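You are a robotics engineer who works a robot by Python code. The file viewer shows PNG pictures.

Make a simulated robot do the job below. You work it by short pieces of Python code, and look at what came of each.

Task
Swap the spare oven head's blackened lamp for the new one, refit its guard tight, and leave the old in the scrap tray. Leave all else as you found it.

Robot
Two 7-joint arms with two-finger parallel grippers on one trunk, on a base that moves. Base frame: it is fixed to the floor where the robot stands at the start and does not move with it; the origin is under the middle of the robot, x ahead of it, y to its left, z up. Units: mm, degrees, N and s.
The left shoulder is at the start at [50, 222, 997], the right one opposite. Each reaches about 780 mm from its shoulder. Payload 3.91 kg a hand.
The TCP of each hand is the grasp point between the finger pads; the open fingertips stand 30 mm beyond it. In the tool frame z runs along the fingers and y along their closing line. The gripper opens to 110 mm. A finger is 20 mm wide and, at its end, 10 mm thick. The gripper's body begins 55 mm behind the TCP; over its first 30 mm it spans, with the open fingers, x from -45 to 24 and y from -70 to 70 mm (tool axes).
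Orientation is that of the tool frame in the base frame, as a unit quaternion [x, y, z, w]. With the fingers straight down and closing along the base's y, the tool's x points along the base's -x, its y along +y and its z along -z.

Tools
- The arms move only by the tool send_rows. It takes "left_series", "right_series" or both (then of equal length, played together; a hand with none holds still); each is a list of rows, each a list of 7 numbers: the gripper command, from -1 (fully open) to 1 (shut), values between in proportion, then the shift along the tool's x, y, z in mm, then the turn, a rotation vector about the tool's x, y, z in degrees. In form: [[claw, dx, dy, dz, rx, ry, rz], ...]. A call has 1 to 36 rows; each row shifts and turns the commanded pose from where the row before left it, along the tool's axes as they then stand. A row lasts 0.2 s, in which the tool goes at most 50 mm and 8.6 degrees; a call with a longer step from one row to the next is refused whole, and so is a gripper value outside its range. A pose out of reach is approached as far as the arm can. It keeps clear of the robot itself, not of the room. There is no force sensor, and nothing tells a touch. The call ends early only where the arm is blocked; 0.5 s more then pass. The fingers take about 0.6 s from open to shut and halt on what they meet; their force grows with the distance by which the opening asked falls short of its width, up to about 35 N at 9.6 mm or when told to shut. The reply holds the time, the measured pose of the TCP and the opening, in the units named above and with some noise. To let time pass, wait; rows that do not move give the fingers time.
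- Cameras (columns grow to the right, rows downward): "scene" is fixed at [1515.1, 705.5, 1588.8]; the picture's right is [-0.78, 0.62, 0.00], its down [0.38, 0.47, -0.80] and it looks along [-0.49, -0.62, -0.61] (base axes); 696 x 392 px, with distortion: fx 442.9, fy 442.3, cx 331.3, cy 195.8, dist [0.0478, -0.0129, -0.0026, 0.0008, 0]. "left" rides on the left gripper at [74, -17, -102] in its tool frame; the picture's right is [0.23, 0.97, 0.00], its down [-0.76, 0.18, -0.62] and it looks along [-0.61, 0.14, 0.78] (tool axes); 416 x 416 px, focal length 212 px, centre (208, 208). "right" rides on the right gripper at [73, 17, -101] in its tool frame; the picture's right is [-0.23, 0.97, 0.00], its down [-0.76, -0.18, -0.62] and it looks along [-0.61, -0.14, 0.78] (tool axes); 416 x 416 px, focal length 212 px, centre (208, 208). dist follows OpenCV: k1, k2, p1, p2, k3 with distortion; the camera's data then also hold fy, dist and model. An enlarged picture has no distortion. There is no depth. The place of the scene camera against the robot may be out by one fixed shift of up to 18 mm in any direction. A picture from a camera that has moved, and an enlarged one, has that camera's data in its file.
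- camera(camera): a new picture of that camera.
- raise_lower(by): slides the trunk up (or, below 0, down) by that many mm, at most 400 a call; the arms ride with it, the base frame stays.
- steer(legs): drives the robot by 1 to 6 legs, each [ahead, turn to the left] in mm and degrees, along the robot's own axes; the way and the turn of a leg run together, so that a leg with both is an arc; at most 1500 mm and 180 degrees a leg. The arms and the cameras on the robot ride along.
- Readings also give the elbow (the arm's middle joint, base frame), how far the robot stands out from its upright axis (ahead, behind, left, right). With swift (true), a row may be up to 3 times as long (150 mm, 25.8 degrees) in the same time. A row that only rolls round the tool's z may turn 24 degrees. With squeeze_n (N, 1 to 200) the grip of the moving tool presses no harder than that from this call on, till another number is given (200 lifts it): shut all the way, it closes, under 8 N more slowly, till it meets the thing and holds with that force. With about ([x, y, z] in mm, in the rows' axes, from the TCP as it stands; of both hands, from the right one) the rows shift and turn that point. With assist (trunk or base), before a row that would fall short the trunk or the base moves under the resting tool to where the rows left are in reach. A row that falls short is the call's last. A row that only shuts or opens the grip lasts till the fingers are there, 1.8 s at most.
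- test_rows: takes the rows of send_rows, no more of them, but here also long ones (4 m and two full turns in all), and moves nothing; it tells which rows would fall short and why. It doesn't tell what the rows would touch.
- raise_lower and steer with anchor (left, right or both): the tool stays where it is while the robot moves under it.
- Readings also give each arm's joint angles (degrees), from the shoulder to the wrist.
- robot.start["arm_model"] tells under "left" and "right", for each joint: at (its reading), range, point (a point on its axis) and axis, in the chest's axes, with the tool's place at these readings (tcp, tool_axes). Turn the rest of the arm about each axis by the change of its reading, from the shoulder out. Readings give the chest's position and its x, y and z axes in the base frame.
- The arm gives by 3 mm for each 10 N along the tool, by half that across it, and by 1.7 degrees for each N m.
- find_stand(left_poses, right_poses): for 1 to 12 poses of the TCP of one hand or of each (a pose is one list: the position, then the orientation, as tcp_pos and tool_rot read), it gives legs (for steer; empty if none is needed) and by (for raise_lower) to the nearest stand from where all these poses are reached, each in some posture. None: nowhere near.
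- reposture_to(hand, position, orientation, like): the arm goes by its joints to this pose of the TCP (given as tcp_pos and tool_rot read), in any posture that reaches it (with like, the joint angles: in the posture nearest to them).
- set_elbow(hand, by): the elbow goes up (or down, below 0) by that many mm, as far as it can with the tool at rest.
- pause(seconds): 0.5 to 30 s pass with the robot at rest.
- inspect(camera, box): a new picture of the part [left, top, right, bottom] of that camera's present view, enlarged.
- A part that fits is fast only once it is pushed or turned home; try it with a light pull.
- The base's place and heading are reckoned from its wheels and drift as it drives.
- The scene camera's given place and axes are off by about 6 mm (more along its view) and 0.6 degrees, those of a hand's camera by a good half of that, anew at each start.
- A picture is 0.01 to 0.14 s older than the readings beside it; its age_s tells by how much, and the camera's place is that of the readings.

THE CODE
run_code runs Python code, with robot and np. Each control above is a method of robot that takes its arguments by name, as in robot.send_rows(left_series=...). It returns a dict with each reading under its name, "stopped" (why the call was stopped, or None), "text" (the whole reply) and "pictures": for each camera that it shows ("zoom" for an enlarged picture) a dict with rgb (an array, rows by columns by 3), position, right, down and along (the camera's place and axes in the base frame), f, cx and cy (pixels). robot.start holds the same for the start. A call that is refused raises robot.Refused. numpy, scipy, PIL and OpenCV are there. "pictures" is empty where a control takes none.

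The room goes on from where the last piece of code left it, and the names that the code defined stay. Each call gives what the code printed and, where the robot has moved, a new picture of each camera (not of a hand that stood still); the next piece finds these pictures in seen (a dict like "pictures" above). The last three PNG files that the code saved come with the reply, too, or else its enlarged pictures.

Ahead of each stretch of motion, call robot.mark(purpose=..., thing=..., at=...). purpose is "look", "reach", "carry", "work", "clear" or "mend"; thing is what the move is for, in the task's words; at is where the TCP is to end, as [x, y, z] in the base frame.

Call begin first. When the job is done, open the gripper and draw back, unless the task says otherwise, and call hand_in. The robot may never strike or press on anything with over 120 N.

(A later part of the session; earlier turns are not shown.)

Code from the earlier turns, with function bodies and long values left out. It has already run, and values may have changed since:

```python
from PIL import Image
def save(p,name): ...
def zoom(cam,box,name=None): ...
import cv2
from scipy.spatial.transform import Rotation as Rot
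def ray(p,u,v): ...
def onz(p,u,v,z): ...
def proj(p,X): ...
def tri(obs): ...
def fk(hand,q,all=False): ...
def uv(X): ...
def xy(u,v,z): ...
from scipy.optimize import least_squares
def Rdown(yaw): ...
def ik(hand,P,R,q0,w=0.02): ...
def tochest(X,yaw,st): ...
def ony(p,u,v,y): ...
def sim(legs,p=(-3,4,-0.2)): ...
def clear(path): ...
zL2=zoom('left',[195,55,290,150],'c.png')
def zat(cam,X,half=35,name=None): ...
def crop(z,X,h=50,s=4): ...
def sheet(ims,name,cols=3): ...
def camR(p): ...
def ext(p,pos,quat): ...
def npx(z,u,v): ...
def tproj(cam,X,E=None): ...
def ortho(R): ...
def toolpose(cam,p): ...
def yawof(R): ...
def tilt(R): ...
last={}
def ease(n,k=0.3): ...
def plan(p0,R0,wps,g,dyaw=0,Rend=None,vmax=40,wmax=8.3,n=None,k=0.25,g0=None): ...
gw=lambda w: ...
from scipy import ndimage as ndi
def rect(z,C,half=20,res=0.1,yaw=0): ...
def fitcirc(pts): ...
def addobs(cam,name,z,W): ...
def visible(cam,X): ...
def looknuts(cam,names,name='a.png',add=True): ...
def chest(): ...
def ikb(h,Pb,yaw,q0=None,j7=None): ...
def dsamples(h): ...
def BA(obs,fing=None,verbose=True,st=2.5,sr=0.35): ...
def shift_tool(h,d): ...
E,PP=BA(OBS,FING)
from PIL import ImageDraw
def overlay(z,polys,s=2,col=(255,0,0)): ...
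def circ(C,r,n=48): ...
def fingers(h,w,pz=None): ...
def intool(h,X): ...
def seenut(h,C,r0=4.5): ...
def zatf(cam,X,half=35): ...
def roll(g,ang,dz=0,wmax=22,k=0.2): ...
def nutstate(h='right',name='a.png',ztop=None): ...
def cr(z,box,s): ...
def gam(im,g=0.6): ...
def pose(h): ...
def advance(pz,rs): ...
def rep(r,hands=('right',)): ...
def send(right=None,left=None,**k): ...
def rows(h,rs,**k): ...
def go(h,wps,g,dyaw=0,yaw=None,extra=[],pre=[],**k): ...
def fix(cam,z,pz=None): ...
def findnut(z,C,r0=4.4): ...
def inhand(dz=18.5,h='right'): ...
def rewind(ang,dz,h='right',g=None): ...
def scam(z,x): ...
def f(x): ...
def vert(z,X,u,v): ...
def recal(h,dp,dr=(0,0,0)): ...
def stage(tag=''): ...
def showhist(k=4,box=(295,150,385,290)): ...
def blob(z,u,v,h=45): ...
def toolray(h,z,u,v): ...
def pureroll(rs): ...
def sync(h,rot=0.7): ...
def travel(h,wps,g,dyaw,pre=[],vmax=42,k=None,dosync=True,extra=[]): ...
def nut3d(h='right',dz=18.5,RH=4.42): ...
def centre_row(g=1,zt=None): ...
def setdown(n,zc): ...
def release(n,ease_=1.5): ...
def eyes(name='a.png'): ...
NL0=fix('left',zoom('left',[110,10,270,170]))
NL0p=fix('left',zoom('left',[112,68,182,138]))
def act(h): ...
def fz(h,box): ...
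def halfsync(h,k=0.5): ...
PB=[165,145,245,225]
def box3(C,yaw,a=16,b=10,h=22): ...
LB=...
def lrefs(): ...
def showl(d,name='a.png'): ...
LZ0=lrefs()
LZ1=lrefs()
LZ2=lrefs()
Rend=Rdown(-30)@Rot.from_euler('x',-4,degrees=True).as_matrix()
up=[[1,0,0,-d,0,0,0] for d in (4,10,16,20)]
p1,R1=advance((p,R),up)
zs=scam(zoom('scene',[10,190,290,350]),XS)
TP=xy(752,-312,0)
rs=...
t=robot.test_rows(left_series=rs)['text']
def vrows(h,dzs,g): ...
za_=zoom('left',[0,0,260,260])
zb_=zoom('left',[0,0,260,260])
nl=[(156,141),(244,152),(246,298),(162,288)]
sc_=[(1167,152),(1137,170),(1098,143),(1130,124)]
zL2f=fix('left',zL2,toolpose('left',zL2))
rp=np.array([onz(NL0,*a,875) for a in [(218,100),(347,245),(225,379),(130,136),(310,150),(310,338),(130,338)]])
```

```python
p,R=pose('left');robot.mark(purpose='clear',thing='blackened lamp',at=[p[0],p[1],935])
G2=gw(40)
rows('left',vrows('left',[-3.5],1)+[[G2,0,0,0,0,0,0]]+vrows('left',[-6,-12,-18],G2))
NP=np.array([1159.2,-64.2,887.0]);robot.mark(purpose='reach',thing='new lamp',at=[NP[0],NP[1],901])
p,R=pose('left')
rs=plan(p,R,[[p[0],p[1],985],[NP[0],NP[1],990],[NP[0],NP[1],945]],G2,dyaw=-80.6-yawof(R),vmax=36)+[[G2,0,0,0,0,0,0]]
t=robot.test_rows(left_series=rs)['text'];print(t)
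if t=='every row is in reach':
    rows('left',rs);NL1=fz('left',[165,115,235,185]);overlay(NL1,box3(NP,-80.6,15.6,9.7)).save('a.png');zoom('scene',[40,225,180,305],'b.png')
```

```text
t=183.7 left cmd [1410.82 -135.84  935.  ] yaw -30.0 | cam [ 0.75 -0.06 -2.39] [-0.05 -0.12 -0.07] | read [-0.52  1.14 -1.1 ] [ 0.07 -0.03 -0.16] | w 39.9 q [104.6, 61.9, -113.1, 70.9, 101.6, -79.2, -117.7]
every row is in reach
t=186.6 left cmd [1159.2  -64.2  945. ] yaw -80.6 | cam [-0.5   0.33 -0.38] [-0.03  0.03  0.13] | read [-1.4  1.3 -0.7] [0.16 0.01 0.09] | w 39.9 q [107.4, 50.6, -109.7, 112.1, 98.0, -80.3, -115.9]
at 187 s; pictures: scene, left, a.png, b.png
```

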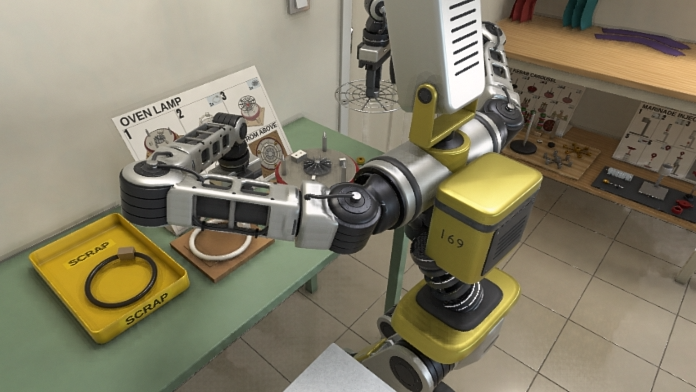

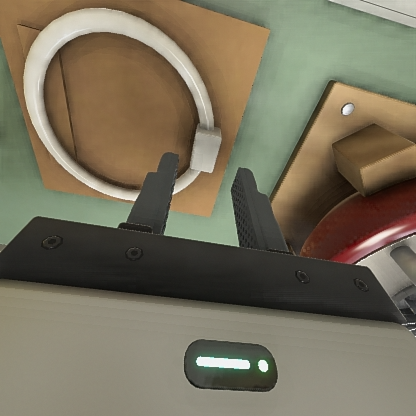

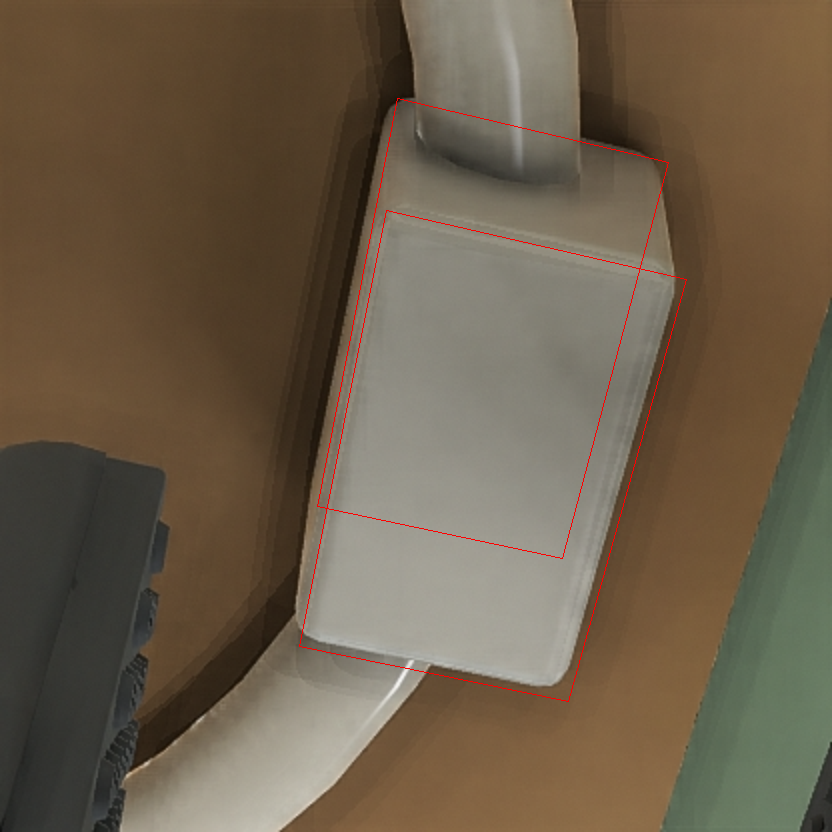

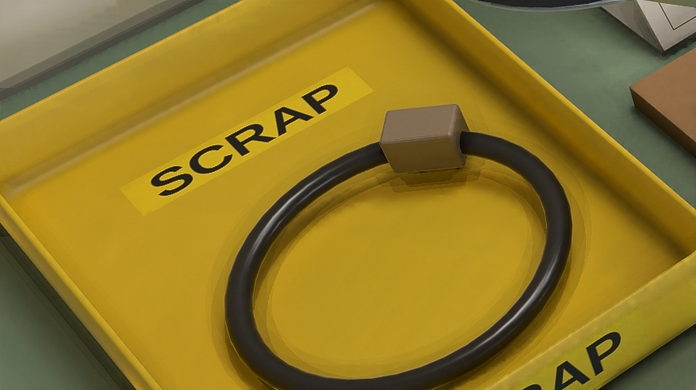

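```python
NP=NP+np.array([0.5,-0.3,0]);halfsync('left')
go('left',[[NP[0],NP[1],920],[NP[0],NP[1],900.8]],gw(34),yaw=-80.6,vmax=14,extra=[[gw(34),0,0,0,0,0,0]])
def cmp(z0,z1,name='a.png',s=2):
    a=gam(cr(z0,(0,0,416,416),s),.6);b=gam(cr(z1,(0,0,416,416),s),.8)
    g=cv2.GaussianBlur(np.log(np.asarray(a).astype(np.float32)+10),(0,0),1.5);e=cv2.Canny(np.clip((g-g.min())/(g.max()-g.min())*255,0,255).astype(np.uint8),15,35,L2gradient=True)>0
    bb=np.asarray(b).copy();bb[e]=(255,0,0);sheet([a,Image.fromarray(bb)],name,2)
z=fz('left',PB);cmp(LZ0['plug'],z)
```

```text
t=188.0 left cmd [1159.7  -64.5  900.8] yaw -80.6 | cam [ 1.62  1.29 -0.77] [0.11 0.1  0.08] | read [ 2.8  1.4 -0.3] [0.16 0.01 0.09] | w 33.7 q [101.9, 50.6, -111.7, 111.6, 92.7, -75.8, -115.7]
at 188 s; pictures: scene, left, a.png
```

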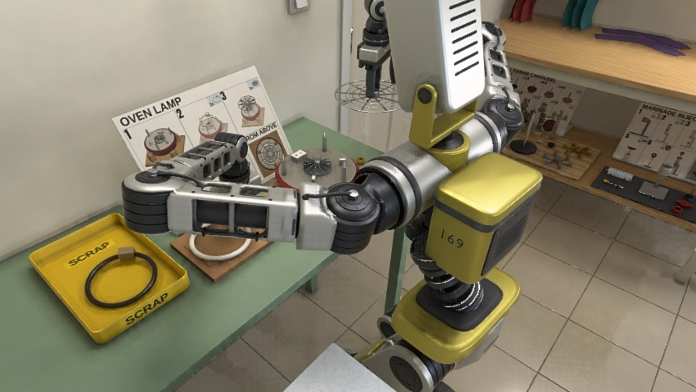

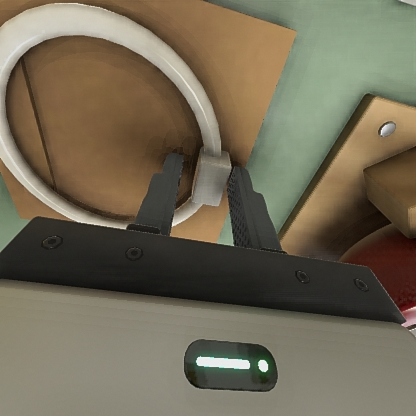

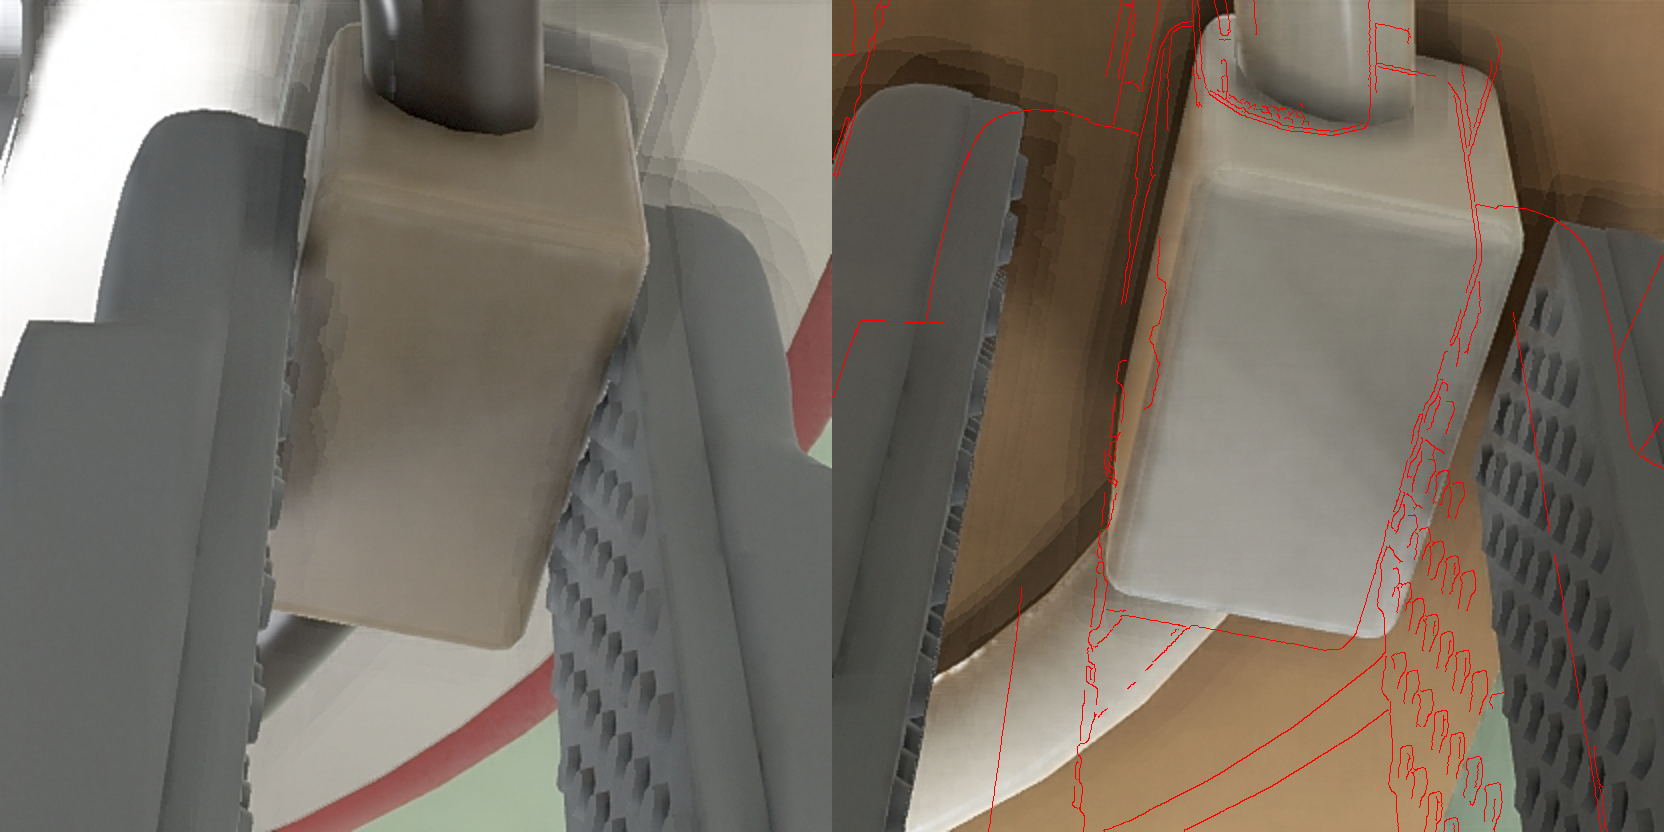

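```python
rows('left',[[gw(34),0.8,1.3,0,0,0,0],[gw(34),0.7,1.0,0,0,0,0],[1,0,0,0,0,0,0]])
z=fz('left',PB);cmp(LZ0['plug'],z);z=fz('left',LB['full']);cmp(LZ0['full'],z,'b.png')
```

```text
t=188.8 left cmd [1157.68  -66.36  900.8 ] yaw -80.6 | cam [ 0.38 -0.02 -0.43] [-0.    0.07  0.02] | read [ 0.82  1.26 -0.3 ] [0.16 0.01 0.01] | w 18.7 q [101.8, 50.0, -111.4, 111.2, 92.8, -75.8, -115.5]
at 189 s; pictures: scene, left, a.png, b.png
```

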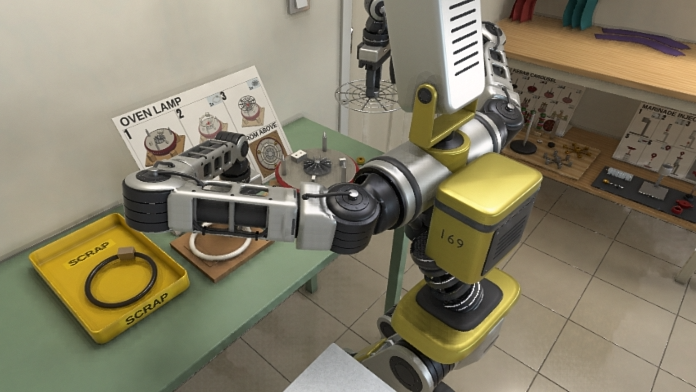

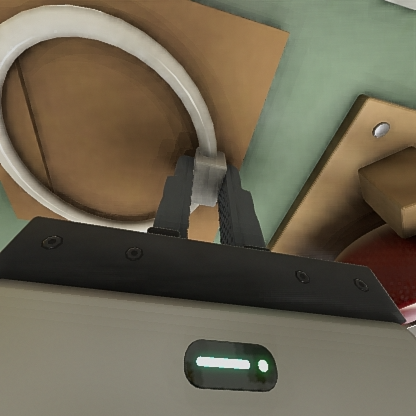

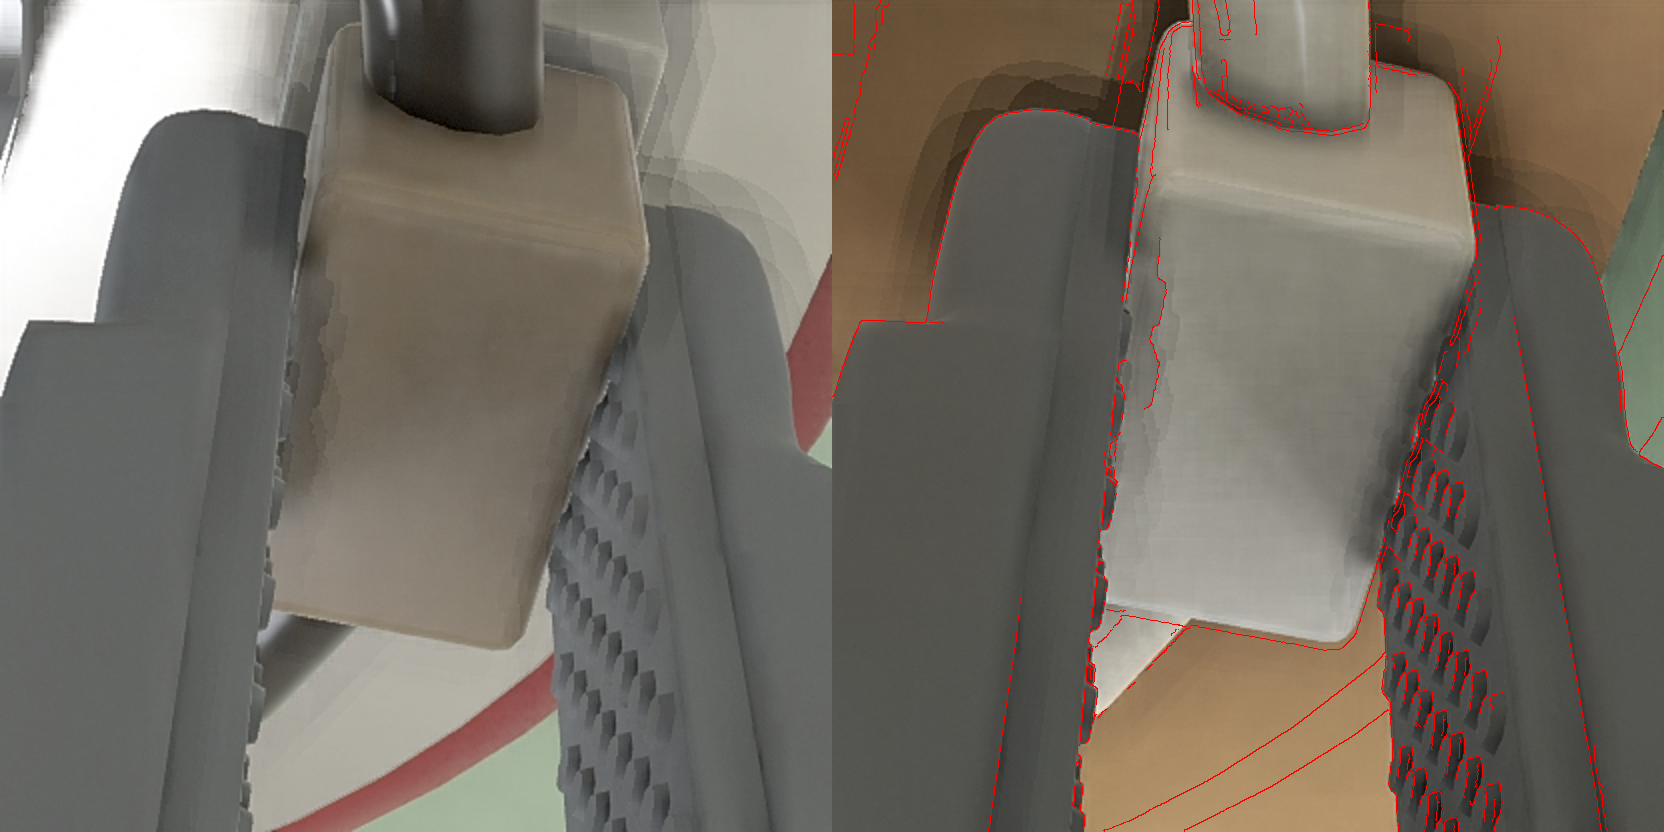

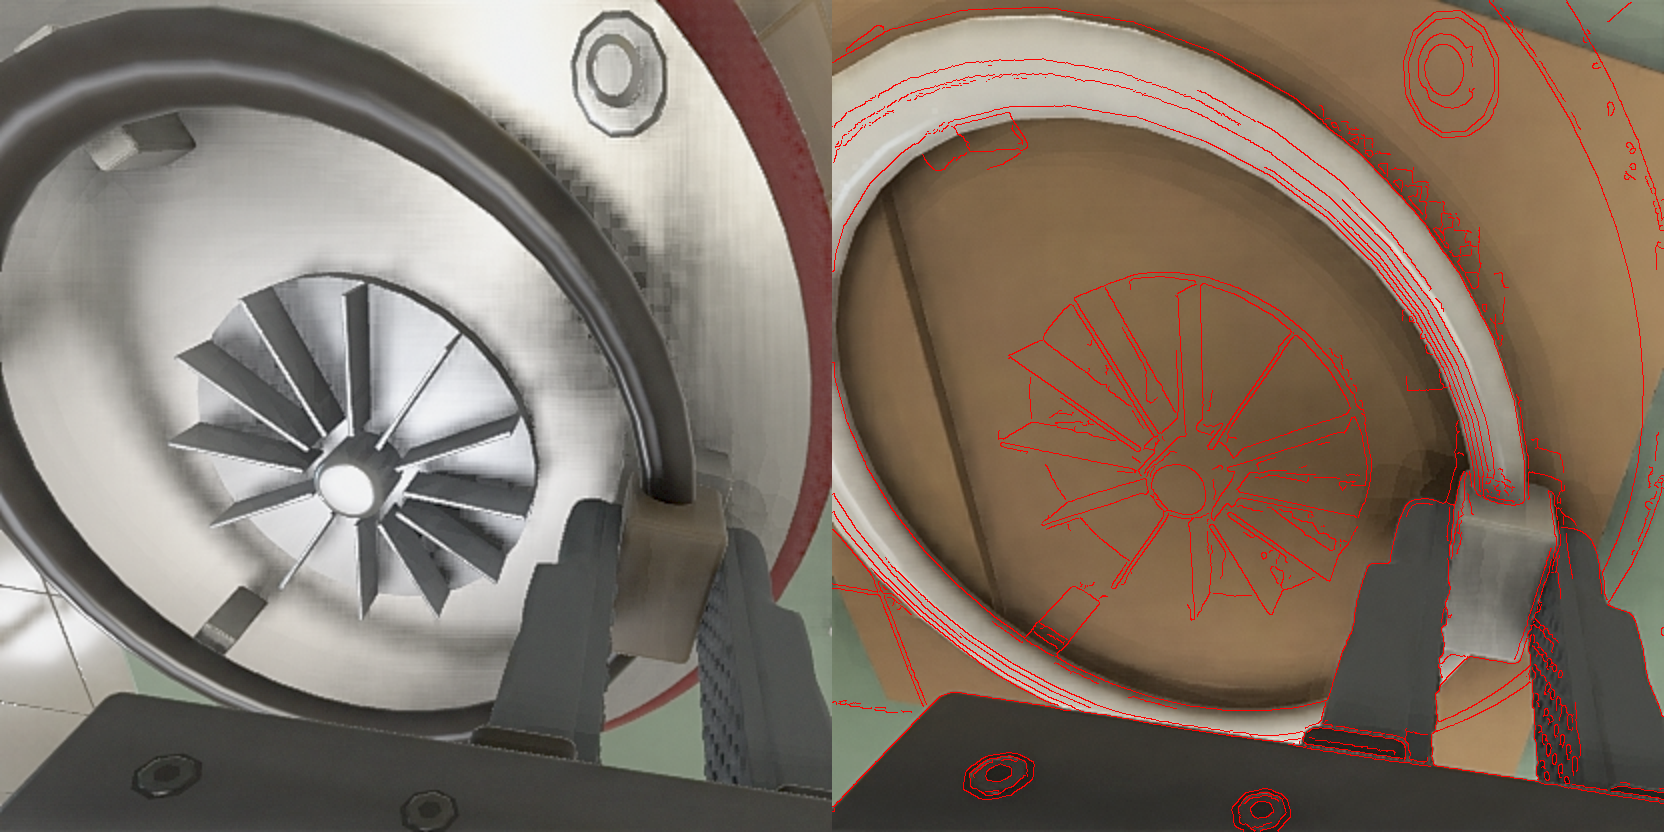

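```python
robot.mark(purpose='carry',thing='new lamp',at=[953,-114,1004])
rows('left',[[1,0,0,-d,0,0,0] for d in (1.5,2.5,3,4,5,6)])
z=fz('left',PB);cmp(LZ0['plug'],z);z2=fz('left',LB['full']);cmp(LZ0['full'],z2,'b.png');zoom('scene',[165,205,285,285],'c.png')
```

```text
t=190.4 left cmd [1157.68  -66.36  922.8 ] yaw -80.6 | cam [-0.05  0.03  1.29] [-0.02 -0.05  0.06] | read [0.32 0.36 2.1 ] [0.15 0.17 0.01] | w 18.7 q [105.7, 50.1, -111.4, 111.7, 96.1, -77.8, -115.8]
at 190 s; pictures: scene, left, a.png, b.png, c.png
```

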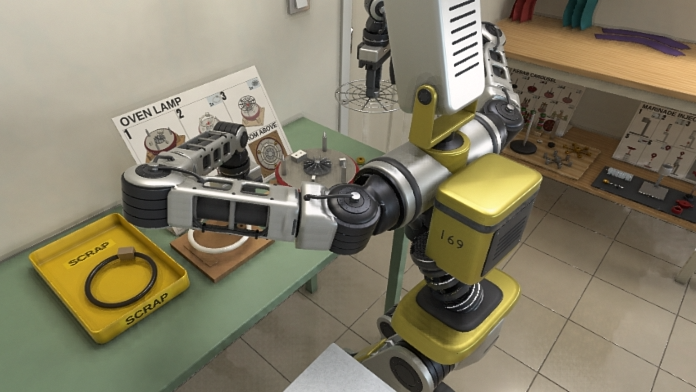

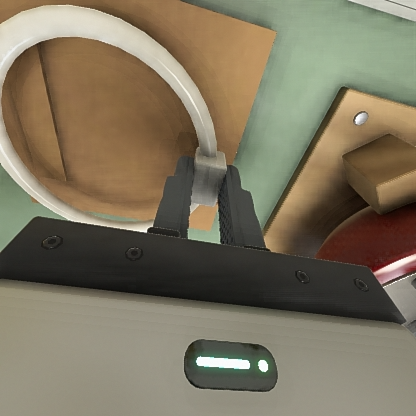

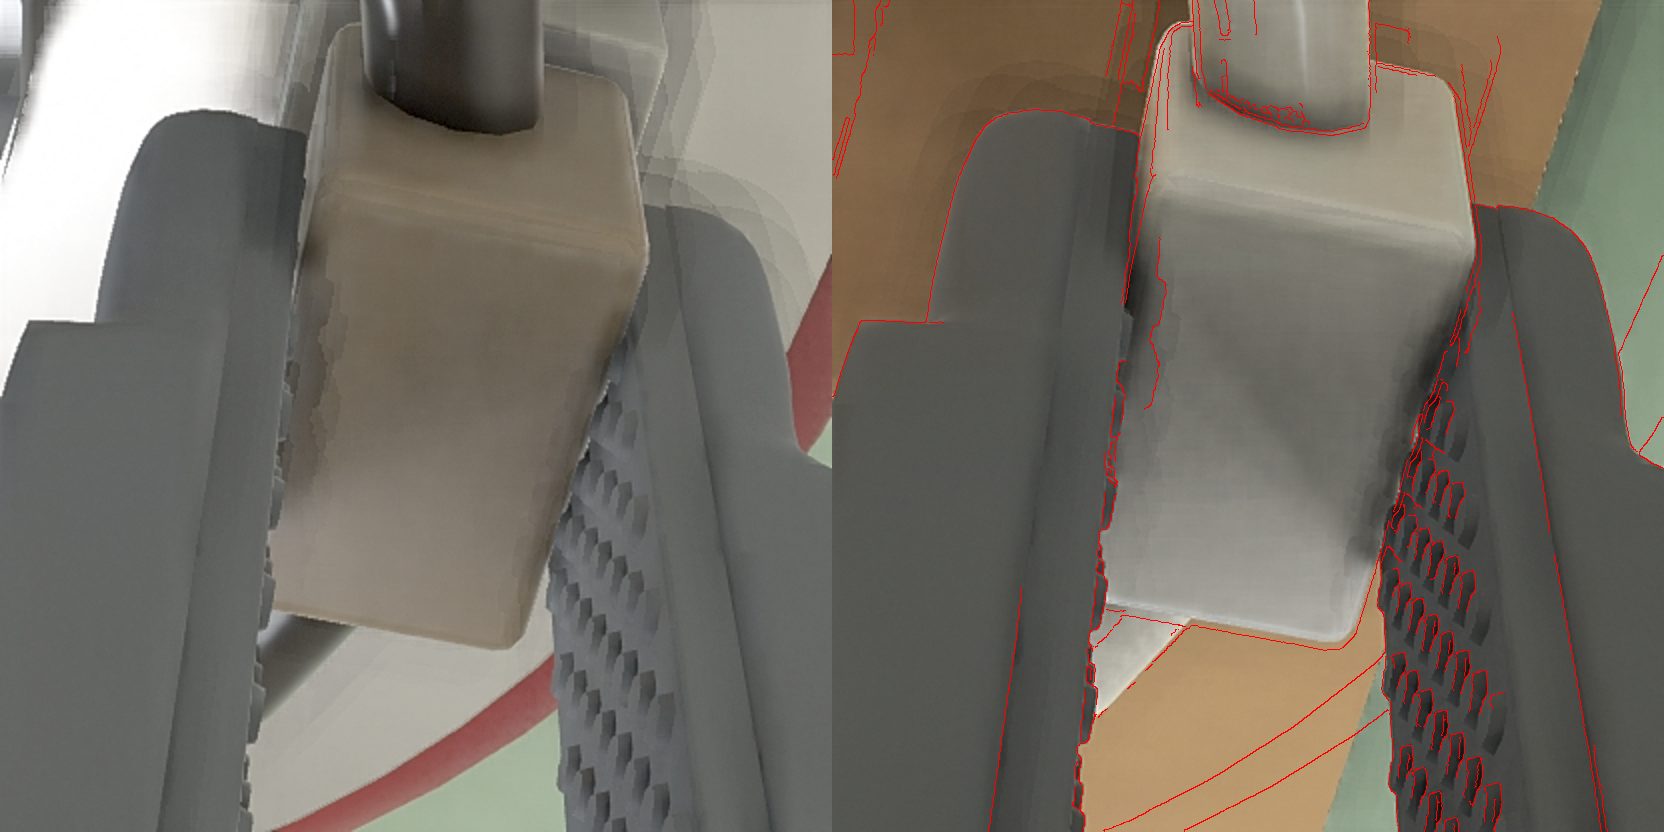

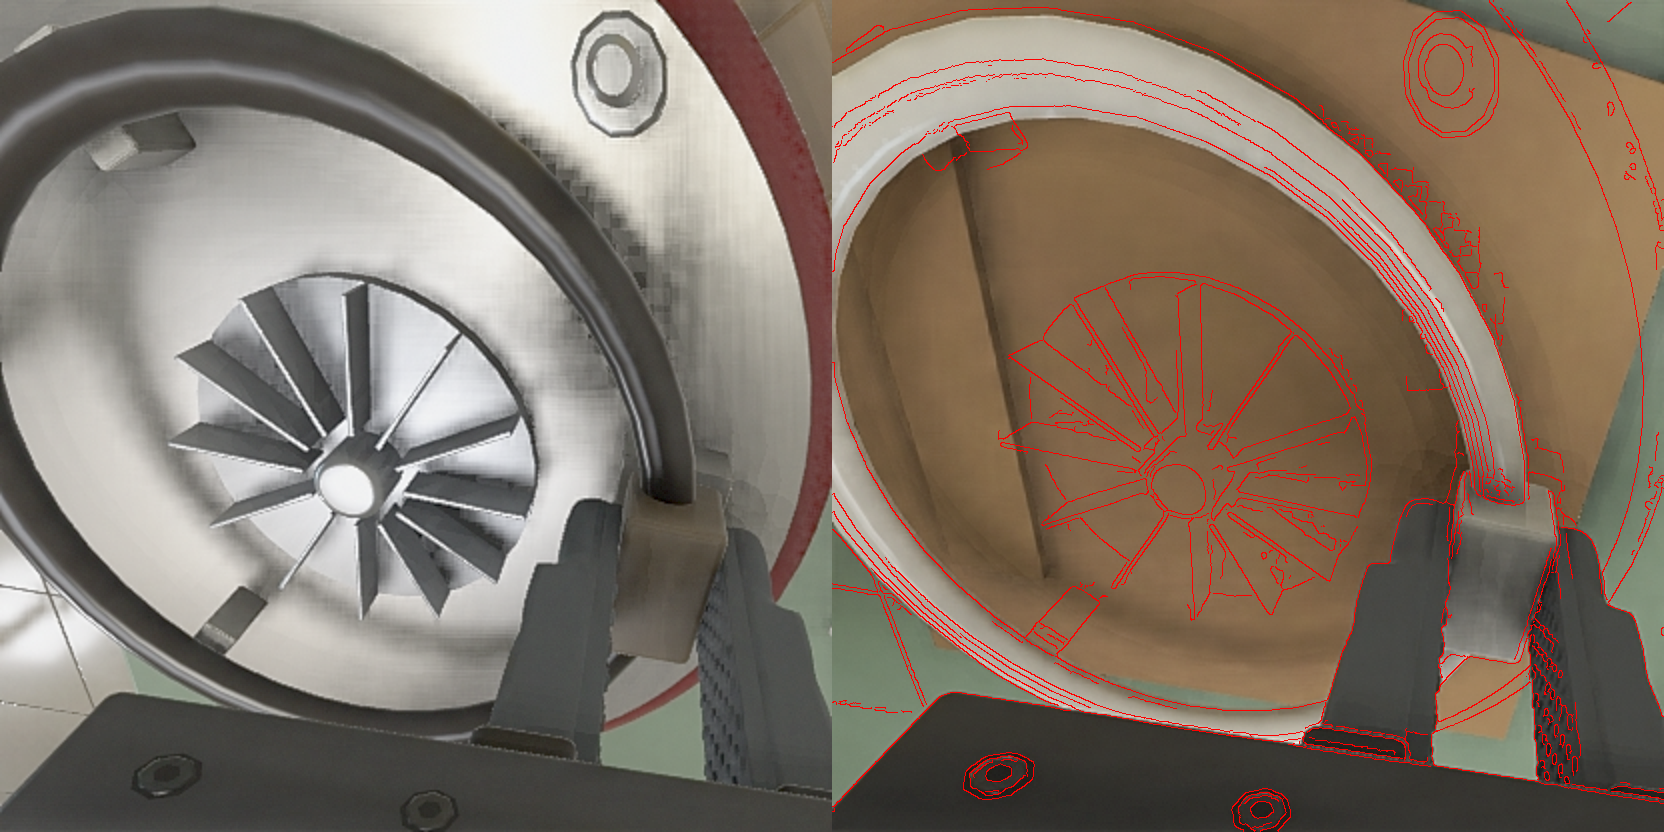

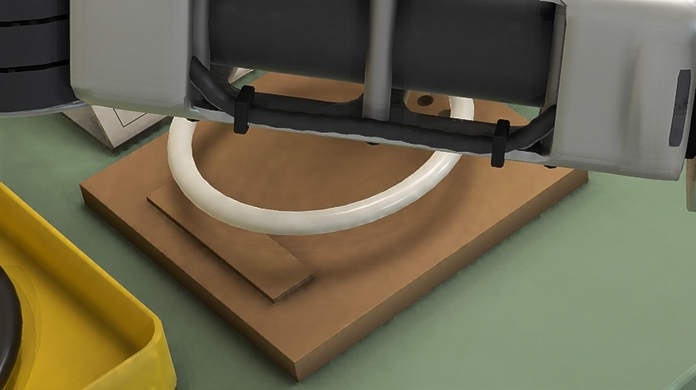

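```python
def ringpts(z,kind):
    f=z['rgb'].astype(np.float32);s=(f[...,0]-f[...,2])/(f[...,0]+8)
    d=(f[...,0]-f[...,2])
    v=cv2.GaussianBlur(f[...,0]-f[...,2] if kind=='old' else -f[...,2],(0,0),0.7)
    t,R=E['left'];pts=[]
    for a in np.radians(np.r_[np.arange(-70,25,2.5),np.arange(95,190,2.5)]):
        pass
    out=[]
    for a in np.radians(np.arange(0,360,2.5)):
        c=np.array([67*np.cos(a),-67+67*np.sin(a),27]);c2=np.array([67*np.cos(a+.01),-67+67*np.sin(a+.01),27])
        px=lambda X:tproj('left',X,E['left'])*z['f']+[z['cx'],z['cy']]
        q=px(c);tn=px(c2)-q;tn/=np.linalg.norm(tn);nn=np.array([-tn[1],tn[0]])
        if 280<q[0] and q[1]>215 or (q[0]>235 and q[1]>240):continue
        for sg in (1,-1):
            ts=np.arange(0,42,.25);S_=q+sg*ts[:,None]*nn
            ok=(S_[:,0]>2)&(S_[:,0]<413)&(S_[:,1]>2)&(S_[:,1]<343+(S_[:,0]-60)*0.125)
            if ok.sum()<20 or not ok[0]:continue
            k=np.argmin(ok) if not ok.all() else len(ok);pr=ndi.map_coordinates(v,[S_[:k,1]-.5,S_[:k,0]-.5],order=1);g=np.gradient(pr)
            if k<12: continue
            i=np.argmax(g)
            if 3<i<k-5 and g[i]>2.5: out.append(S_[i])
    return np.array(out)
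po,pn=ringpts(za_,'old'),ringpts(z2,'new')
def rays(z,pts): t,R=E['left'];d=np.c_[(pts[:,0]-z['cx'])/z['f'],(pts[:,1]-z['cy'])/z['f'],np.ones(len(pts))]@R.T;return t,d/np.linalg.norm(d,axis=1)[:,None]
aa=np.linspace(0,2*np.pi,1440)
def tres(x,Rr,r,ry):
    t,d=ry;Rm_=Rot.from_rotvec([x[3],x[4],0],degrees=True).as_matrix();c=x[:3]+Rr*np.c_[np.cos(aa),np.sin(aa),0*aa]@Rm_.T-t
    return np.sqrt(np.maximum((c**2).sum(1)[None]-(d@c.T)**2,0)).min(1)-r
ro,rn=rays(za_,po),rays(z2,pn)
def f(x): return np.r_[tres(x[:5],x[10],x[11],ro),tres(x[5:10],x[10],x[12],rn),(x[1]+x[10]*1.0)*.3,(x[11]-x[12])*3]
s=least_squares(f,[0,-67,27,0,0,0,-67,27,0,0,67,5.5,5.5],loss='soft_l1',f_scale=.15,diff_step=1e-3,x_scale=1);print(len(po),len(pn),s.x,np.median(np.abs(s.fun)))
ims=[]
for z_,pts in ((za_,po),(z2,pn)):
    im=cr(z_,(0,0,416,416),2);d=ImageDraw.Draw(im)
    for q in pts*2:d.ellipse([q[0]-1.5,q[1]-1.5,q[0]+1.5,q[1]+1.5],fill=(255,0,0))
    ims.append(im)
sheet(ims,'a.png',2)
```

```text
107 108 [ 69.74 -17.03 -95.71  -0.75   0.46  69.73 -17.01 -95.77  -2.26   0.45
   2.03   0.16   0.15] 0.007339805710552205
at 190 s; pictures: a.png
```

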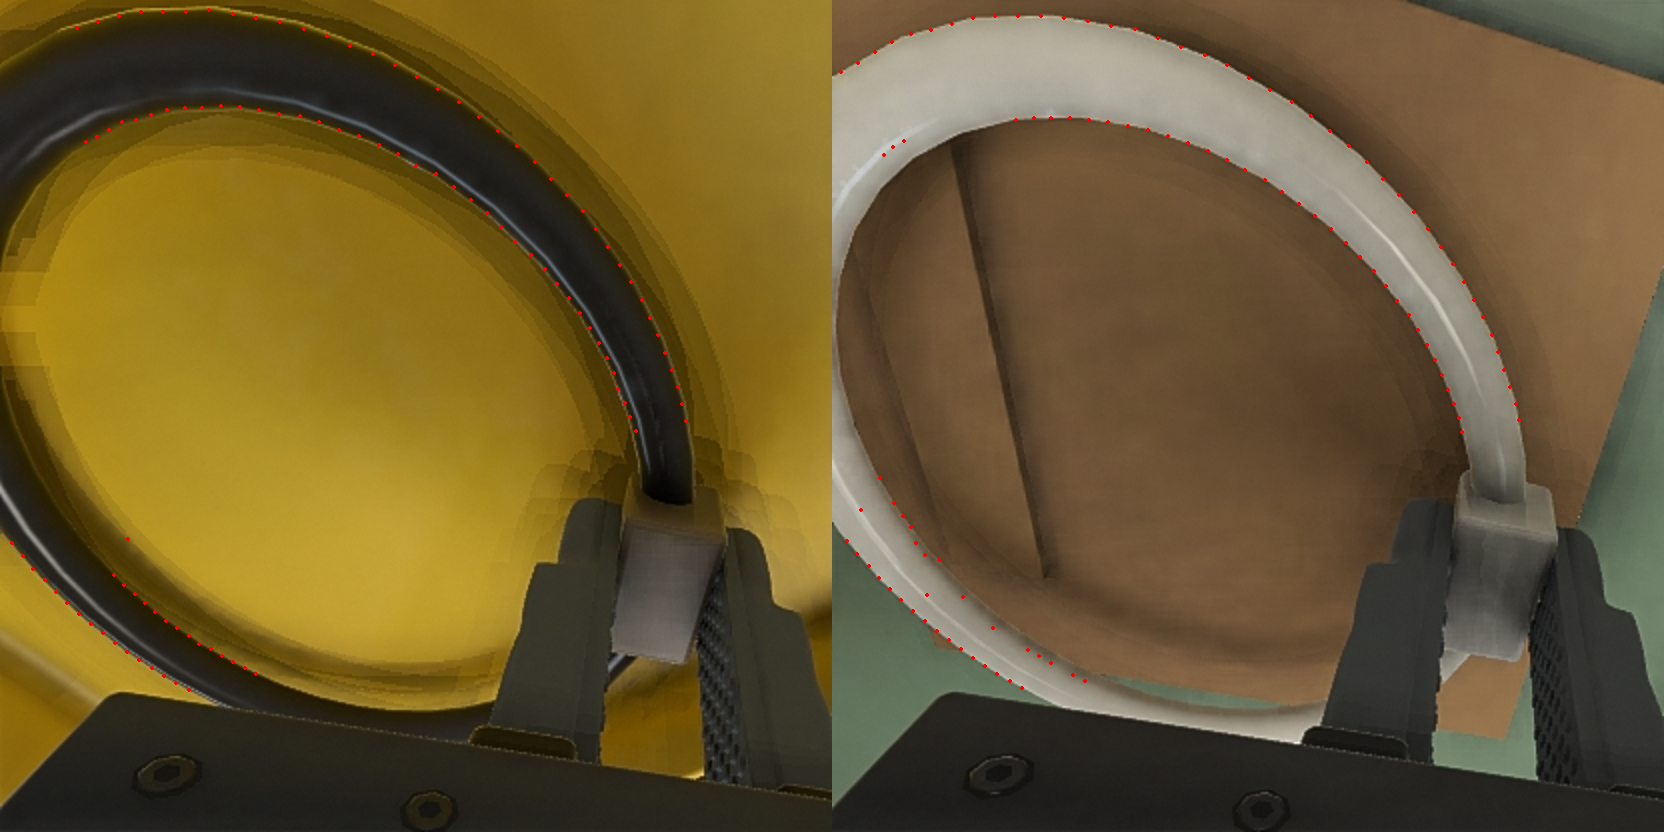

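```python
pc=np.array([0,0,24.])
corn=np.array([[15.5,9.5,13.7],[-15.5,9.5,13.7],[15.5,9.5,35.5],[15.5,-9.5,35.5]]);sh=np.array([[-1.5,-5],[-3,-7.5],[-1,-3],[-1,-3]])/2
fP=LZ0['plug']['f']
def ringres(C,Rm_,r,ry,Rr=66.5):
    t,d=ry;c=C+Rr*np.c_[np.cos(aa),np.sin(aa),0*aa]@Rm_.T-t
    return np.sqrt(np.maximum((c**2).sum(1)[None]-(d@c.T)**2,0)).min(1)-r
def f(x):
    C=x[:3];R0_=Rot.from_rotvec([x[3],x[4],0],degrees=True).as_matrix();D=Rot.from_rotvec(x[8:11],degrees=True).as_matrix();T=lambda X:pc+x[5:8]+D@(X-pc)
    o=[ringres(C,R0_,x[11],ro),ringres(T(C),D@R0_,x[12],rn),[(x[11]-x[12])*1]]
    for c_,s_ in zip(corn,sh):o.append(((tproj('left',T(c_),E['left'])-tproj('left',c_,E['left']))*fP-s_)*0.15)
    o.append([x[6]*1.0]);return np.concatenate(o)
s=least_squares(f,[0.1,-67,27,.1,.1,.1,.1,.1,.1,.1,.1,5.5,5.5],loss='soft_l1',f_scale=.15);print(s.x,np.median(np.abs(s.fun)),s.fun[-9:]);print(np.sqrt(np.diag(np.linalg.inv(s.jac.T@s.jac)))*.15)
DL=s.x[5:11].copy()
```

```text
[ -1.27 -66.15  29.72   0.2    0.19   0.2    0.01  -0.03  -0.71  -0.37
  -0.7    5.12   5.41] 0.10844750184328955 [-0.14 -0.12  0.41  0.42  0.11 -0.02  0.04  0.12  0.01]
[0.03 0.08 0.22 0.19 0.15 0.24 0.07 0.51 0.25 0.18 0.19 0.02 0.03]
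at 190 s; pictures: none, as the robot has not moved
```

```python
Dm=Rot.from_rotvec(DL[3:]*[0.85,0.8,1],degrees=True).as_matrix()
# tool pose (in the reference tool frame) that puts the new lamp where the old one sat
RT=Dm.T;PT=pc-Dm.T@(pc+DL[:3]);print(PT)
Rref=Rot.from_rotvec([0.15,0.03,0],degrees=True).as_matrix()@Rdown(9.72);pref=np.array([953.4,-113.5,1005.3])
Rt=Rref@RT;pt=pref+Rref@PT;print(pt,yawof(Rt))
p,R=pose('left')
rs=plan(p,R,[[p[0]+10,p[1],1020],[p[0],p[1],1105],[pt[0],pt[1],1100],[pt[0],pt[1],1056]],1,dyaw=yawof(Rt)-yawof(R),Rend=Rt,vmax=32)+[[1,0,0,0,0,0,0]]
t=robot.test_rows(left_series=rs)['text'];print(len(rs),t)
ps=np.array([advance((p,R),rs[:i])[0] for i in range(len(rs))]);print(ps[::2])
```

```text
[-0.33  0.24  0.04]
[ 953.12 -113.8  1005.26] 9.013484781407325
18 every row is in reach
[[1157.68  -66.36  922.8 ]
 [1159.19  -66.36  937.54]
 [1163.64  -66.36  981.79]
 [1164.33  -66.36 1044.72]
 [1134.2   -72.1  1093.44]
 [1073.75  -85.83 1102.62]
 [1012.45 -100.04 1100.2 ]
 [ 958.53 -112.54 1087.12]
 [ 953.12 -113.8  1059.71]]
at 190 s; pictures: scene
```

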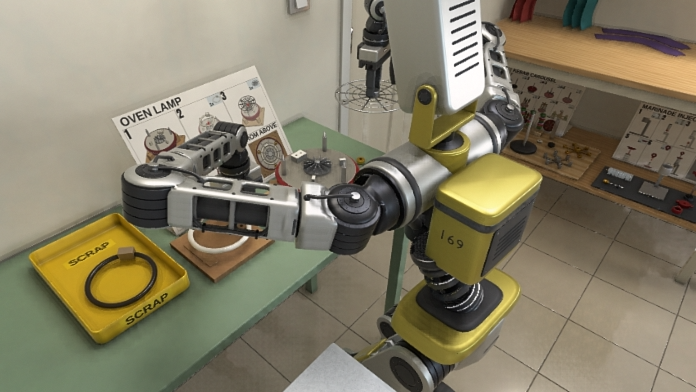

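```python
robot.mark(purpose='carry',thing='new lamp',at=[pt[0],pt[1],1005])
rows('left',rs);N0=lrefs();showl(N0)
sheet([cr(d[k],(0,0,416,416),1) for k in ('stud','hub') for d in (LZ0,LZ1,LZ2)],'b.png',3)
```

```text
t=194.2 left cmd [ 953.12 -113.8  1056.  ] yaw 9.0 | cam [2.2  0.69 0.14] [ 0.11 -0.12  0.08] | read [1.28 1.1  1.5 ] [ 0.02 -0.    0.16] | w 18.7 q [119.6, 9.7, -107.7, 81.3, 121.5, -84.4, -20.0]
at 194 s; pictures: scene, left, a.png, b.png
```

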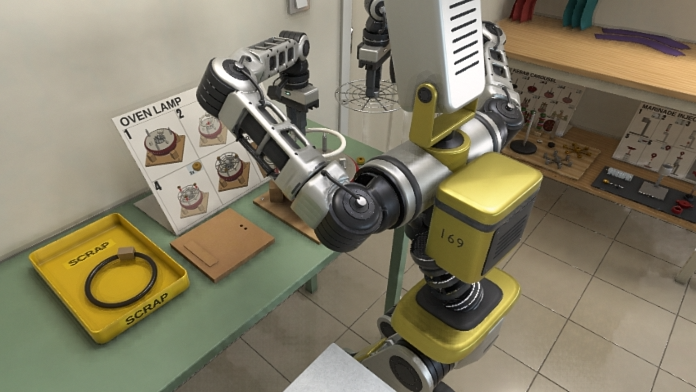

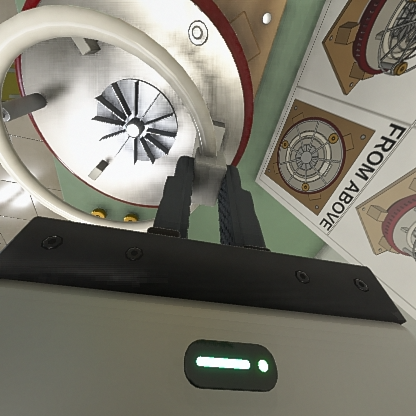

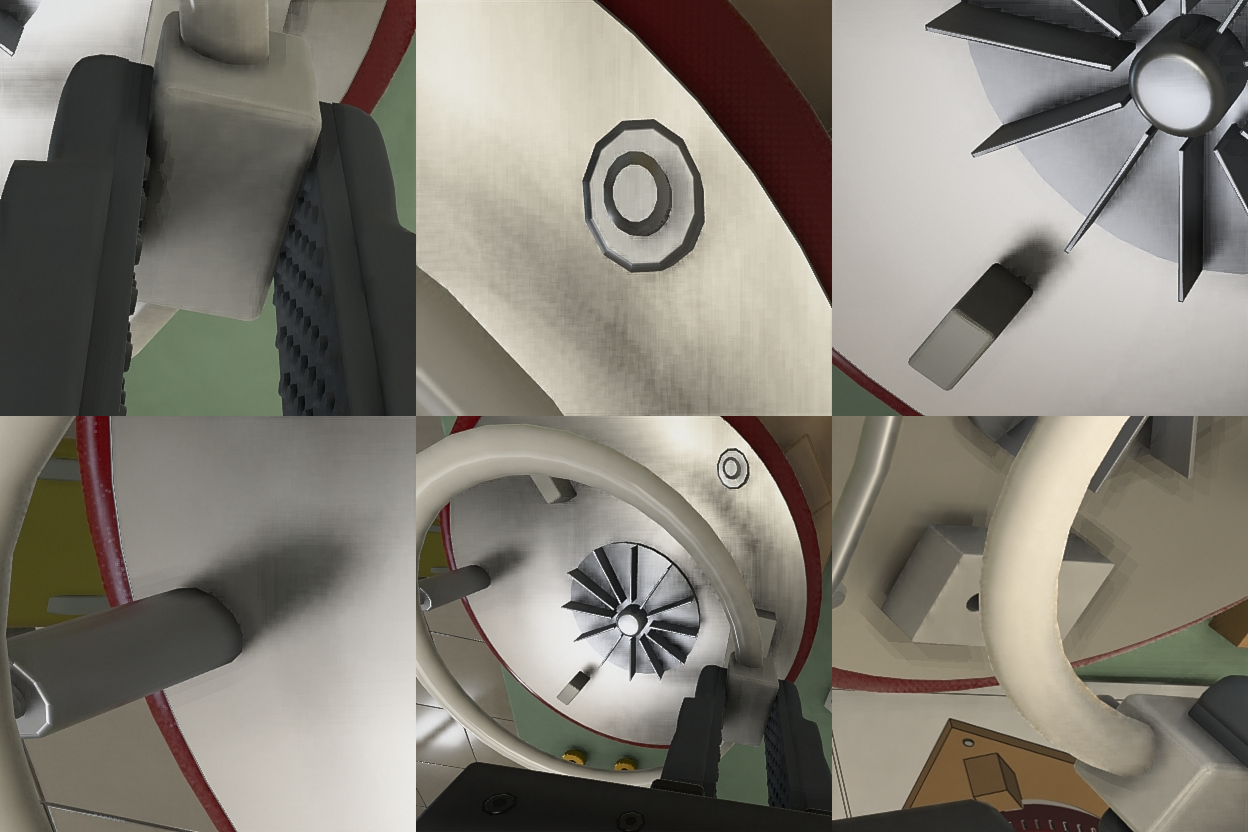

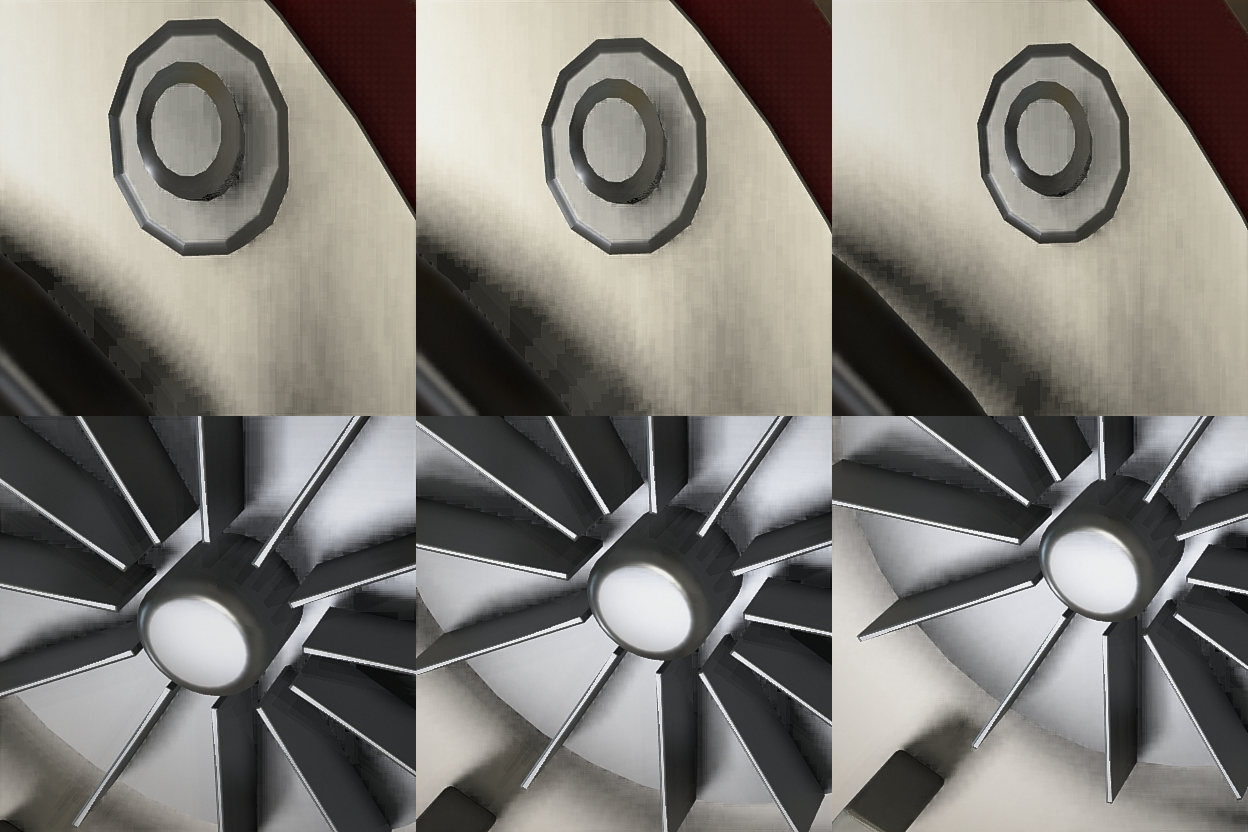

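```python
def gray(im): 
    g=np.log(im.astype(np.float32).mean(2)+15);return cv2.GaussianBlur(g,(0,0),1)-cv2.GaussianBlur(g,(0,0),8)
def match(zref,zcur,C,half,search=5,res=0.1):
    a,_=rect(zref,C,half,res);b,_=rect(zcur,C,half+search,res);m=cv2.matchTemplate(gray(b),gray(a),cv2.TM_CCOEFF_NORMED)
    i,j=np.unravel_index(np.argmax(m),m.shape);n=(m.shape[0]-1)/2
    return np.array([(j-n)*res,-(i-n)*res]),m[i,j]
REF={k:fix('left',LZ0[k],(pref,Rref)) for k in LB}
FE=[('stud',onz(REF['stud'],186,130,1012.6),3.0),('stud',onz(REF['stud'],199,137,998.8),7.0),('hub',onz(REF['hub'],190,270,971),8),('hub',onz(REF['hub'],130,180,971),8),('hub',onz(REF['hub'],290,220,971),8),('hub',onz(REF['hub'],95,380,971),4)]
def locate(h,refs,FE,D,pz,verbose=True,sz=0.8):
    p,R=pz;p0=p.copy();R0=R.copy()
    for it in range(3):
        A=[];b=[]
        for k,C,hf in FE:
            z=fix(h,D[k],(p,R));d,q=match(refs[k],z,C,hf,5 if it==0 else 2);o=z['position'];sl=(C[:2]-o[:2])/(o[2]-C[2]);r_=C[:2]-p[:2]
            w=1/0.15 if q>0.55 else 0.01
            A+=[w*np.array([1,0,sl[0],-r_[1]*np.pi/180]),w*np.array([0,1,sl[1],r_[0]*np.pi/180])];b+=[-w*d[0],-w*d[1]]
            if it==2 and verbose:print('   ',k,d,round(float(q),2))
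        A+=[np.array([0,0,1/sz,0]),np.array([0,0,0,1/.15])];b+=[(p0[2]-p[2])/sz,(yawof(R0)-yawof(R))/.15]
        x=np.linalg.lstsq(np.array(A),np.array(b),rcond=None)[0];p=p+x[:3];R=Rot.from_euler('z',x[3],degrees=True).as_matrix()@R
    return p,R
for nm,D in (('LZ1',LZ1),('LZ2',LZ2),('N0',N0)):
    t_,Rc=E['left'];Rw=camR(D['stud'])@Rc.T;pz=(D['stud']['position']-Rw@t_,Rw)
    p,R=locate('left',REF,FE,D,pz);print(nm,pz[0],'->',p,yawof(R),'off target',p-pt)
```

```text
stud [ 0.3 -0.1] 0.94
    stud [ 0.4 -0.2] 0.51
    hub [-0.4  0.1] 0.93
    hub [-0.4  0.2] 0.94
    hub [-0.4  0.1] 0.94
    hub [ 1.1 -0.4] 0.86
LZ1 [ 953.46 -114.17 1014.77] -> [ 953.68 -113.54 1015.92] 9.716109598794066 off target [ 0.56  0.26 10.66]
    stud [-0.1  0.1] 0.92
    stud [-0.1 -0. ] 0.56
    hub [ 0.5 -0.2] 0.85
    hub [ 0.3 -0.1] 0.88
    hub [ 0.3 -0. ] 0.88
    hub [-0.7  0.3] 0.89
LZ2 [ 951.85 -112.71 1024.88] -> [ 952.66 -112.96 1023.94] 9.691120775899646 off target [-0.46  0.83 18.68]
    stud [ 0.1 -0. ] 0.87
    stud [ 0.  -0.1] 0.59
    hub [-0.1 -0. ] 0.69
    hub [-0.2 -0. ] 0.73
    hub [-0.2 -0. ] 0.31
    hub [ 1.3 -0.5] 0.48
N0 [ 954.86 -112.91 1056.82] -> [ 954.79 -112.82 1056.78] 9.025322264740518 off target [ 1.68  0.97 51.52]
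at 194 s; pictures: none, as the robot has not moved
```

```python
FE=FE[:5]
tg=pt+np.array([-1.0,-0.5,0])
p,R=pose('left');rows('left',plan(p,R,[[tg[0],tg[1],1040],[tg[0],tg[1],1020.5]],1,Rend=R,vmax=9)+[[1,0,0,0,0,0,0]])
N1=lrefs();p,R=locate('left',REF,FE,N1,act('left'));print(act('left')[0],p,yawof(R),tilt(R),tilt(Rt),'off',p-pt)
t_,Rc=E['left'];Rw=camR(LZ1['stud'])@Rc.T;print(locate('left',REF,FE,LZ1,(LZ1['stud']['position']-Rw@t_,Rw))[0]-pref)
sheet([gam(cr(d['right'],(40,100,340,340),3),.8) for d in (LZ1,N1)],'b.png',2)
```

```text
t=195.6 left cmd [ 952.12 -114.3  1020.5 ] yaw 9.0 | cam [ 1.54  1.82 -0.65] [ 0.03 -0.15 -0.15] | read [1.68 1.4  0.6 ] [-0.09 -0.01  0.05] | w 18.7 q [116.7, 9.4, -109.9, 83.7, 119.0, -80.0, -18.6]
    stud [ 0. -0.] 0.93
    stud [ 0. -0.] 0.59
    hub [ 0.1 -0. ] 0.9
    hub [ 0. -0.] 0.9
    hub [-0.1 -0. ] 0.91
[ 953.73 -112.69 1020.47] [ 952.89 -112.79 1020.64] 8.945826120975834 [0.25 0.77] [0.16 0.8 ] off [-0.23  1.   15.37]
    stud [ 0. -0.] 0.95
    stud [ 0.  -0.1] 0.54
    hub [ 0. -0.] 0.93
    hub [ 0. -0.] 0.94
    hub [ 0. -0.] 0.95
[0.   0.14 9.3 ]
at 196 s; pictures: scene, left, b.png
```

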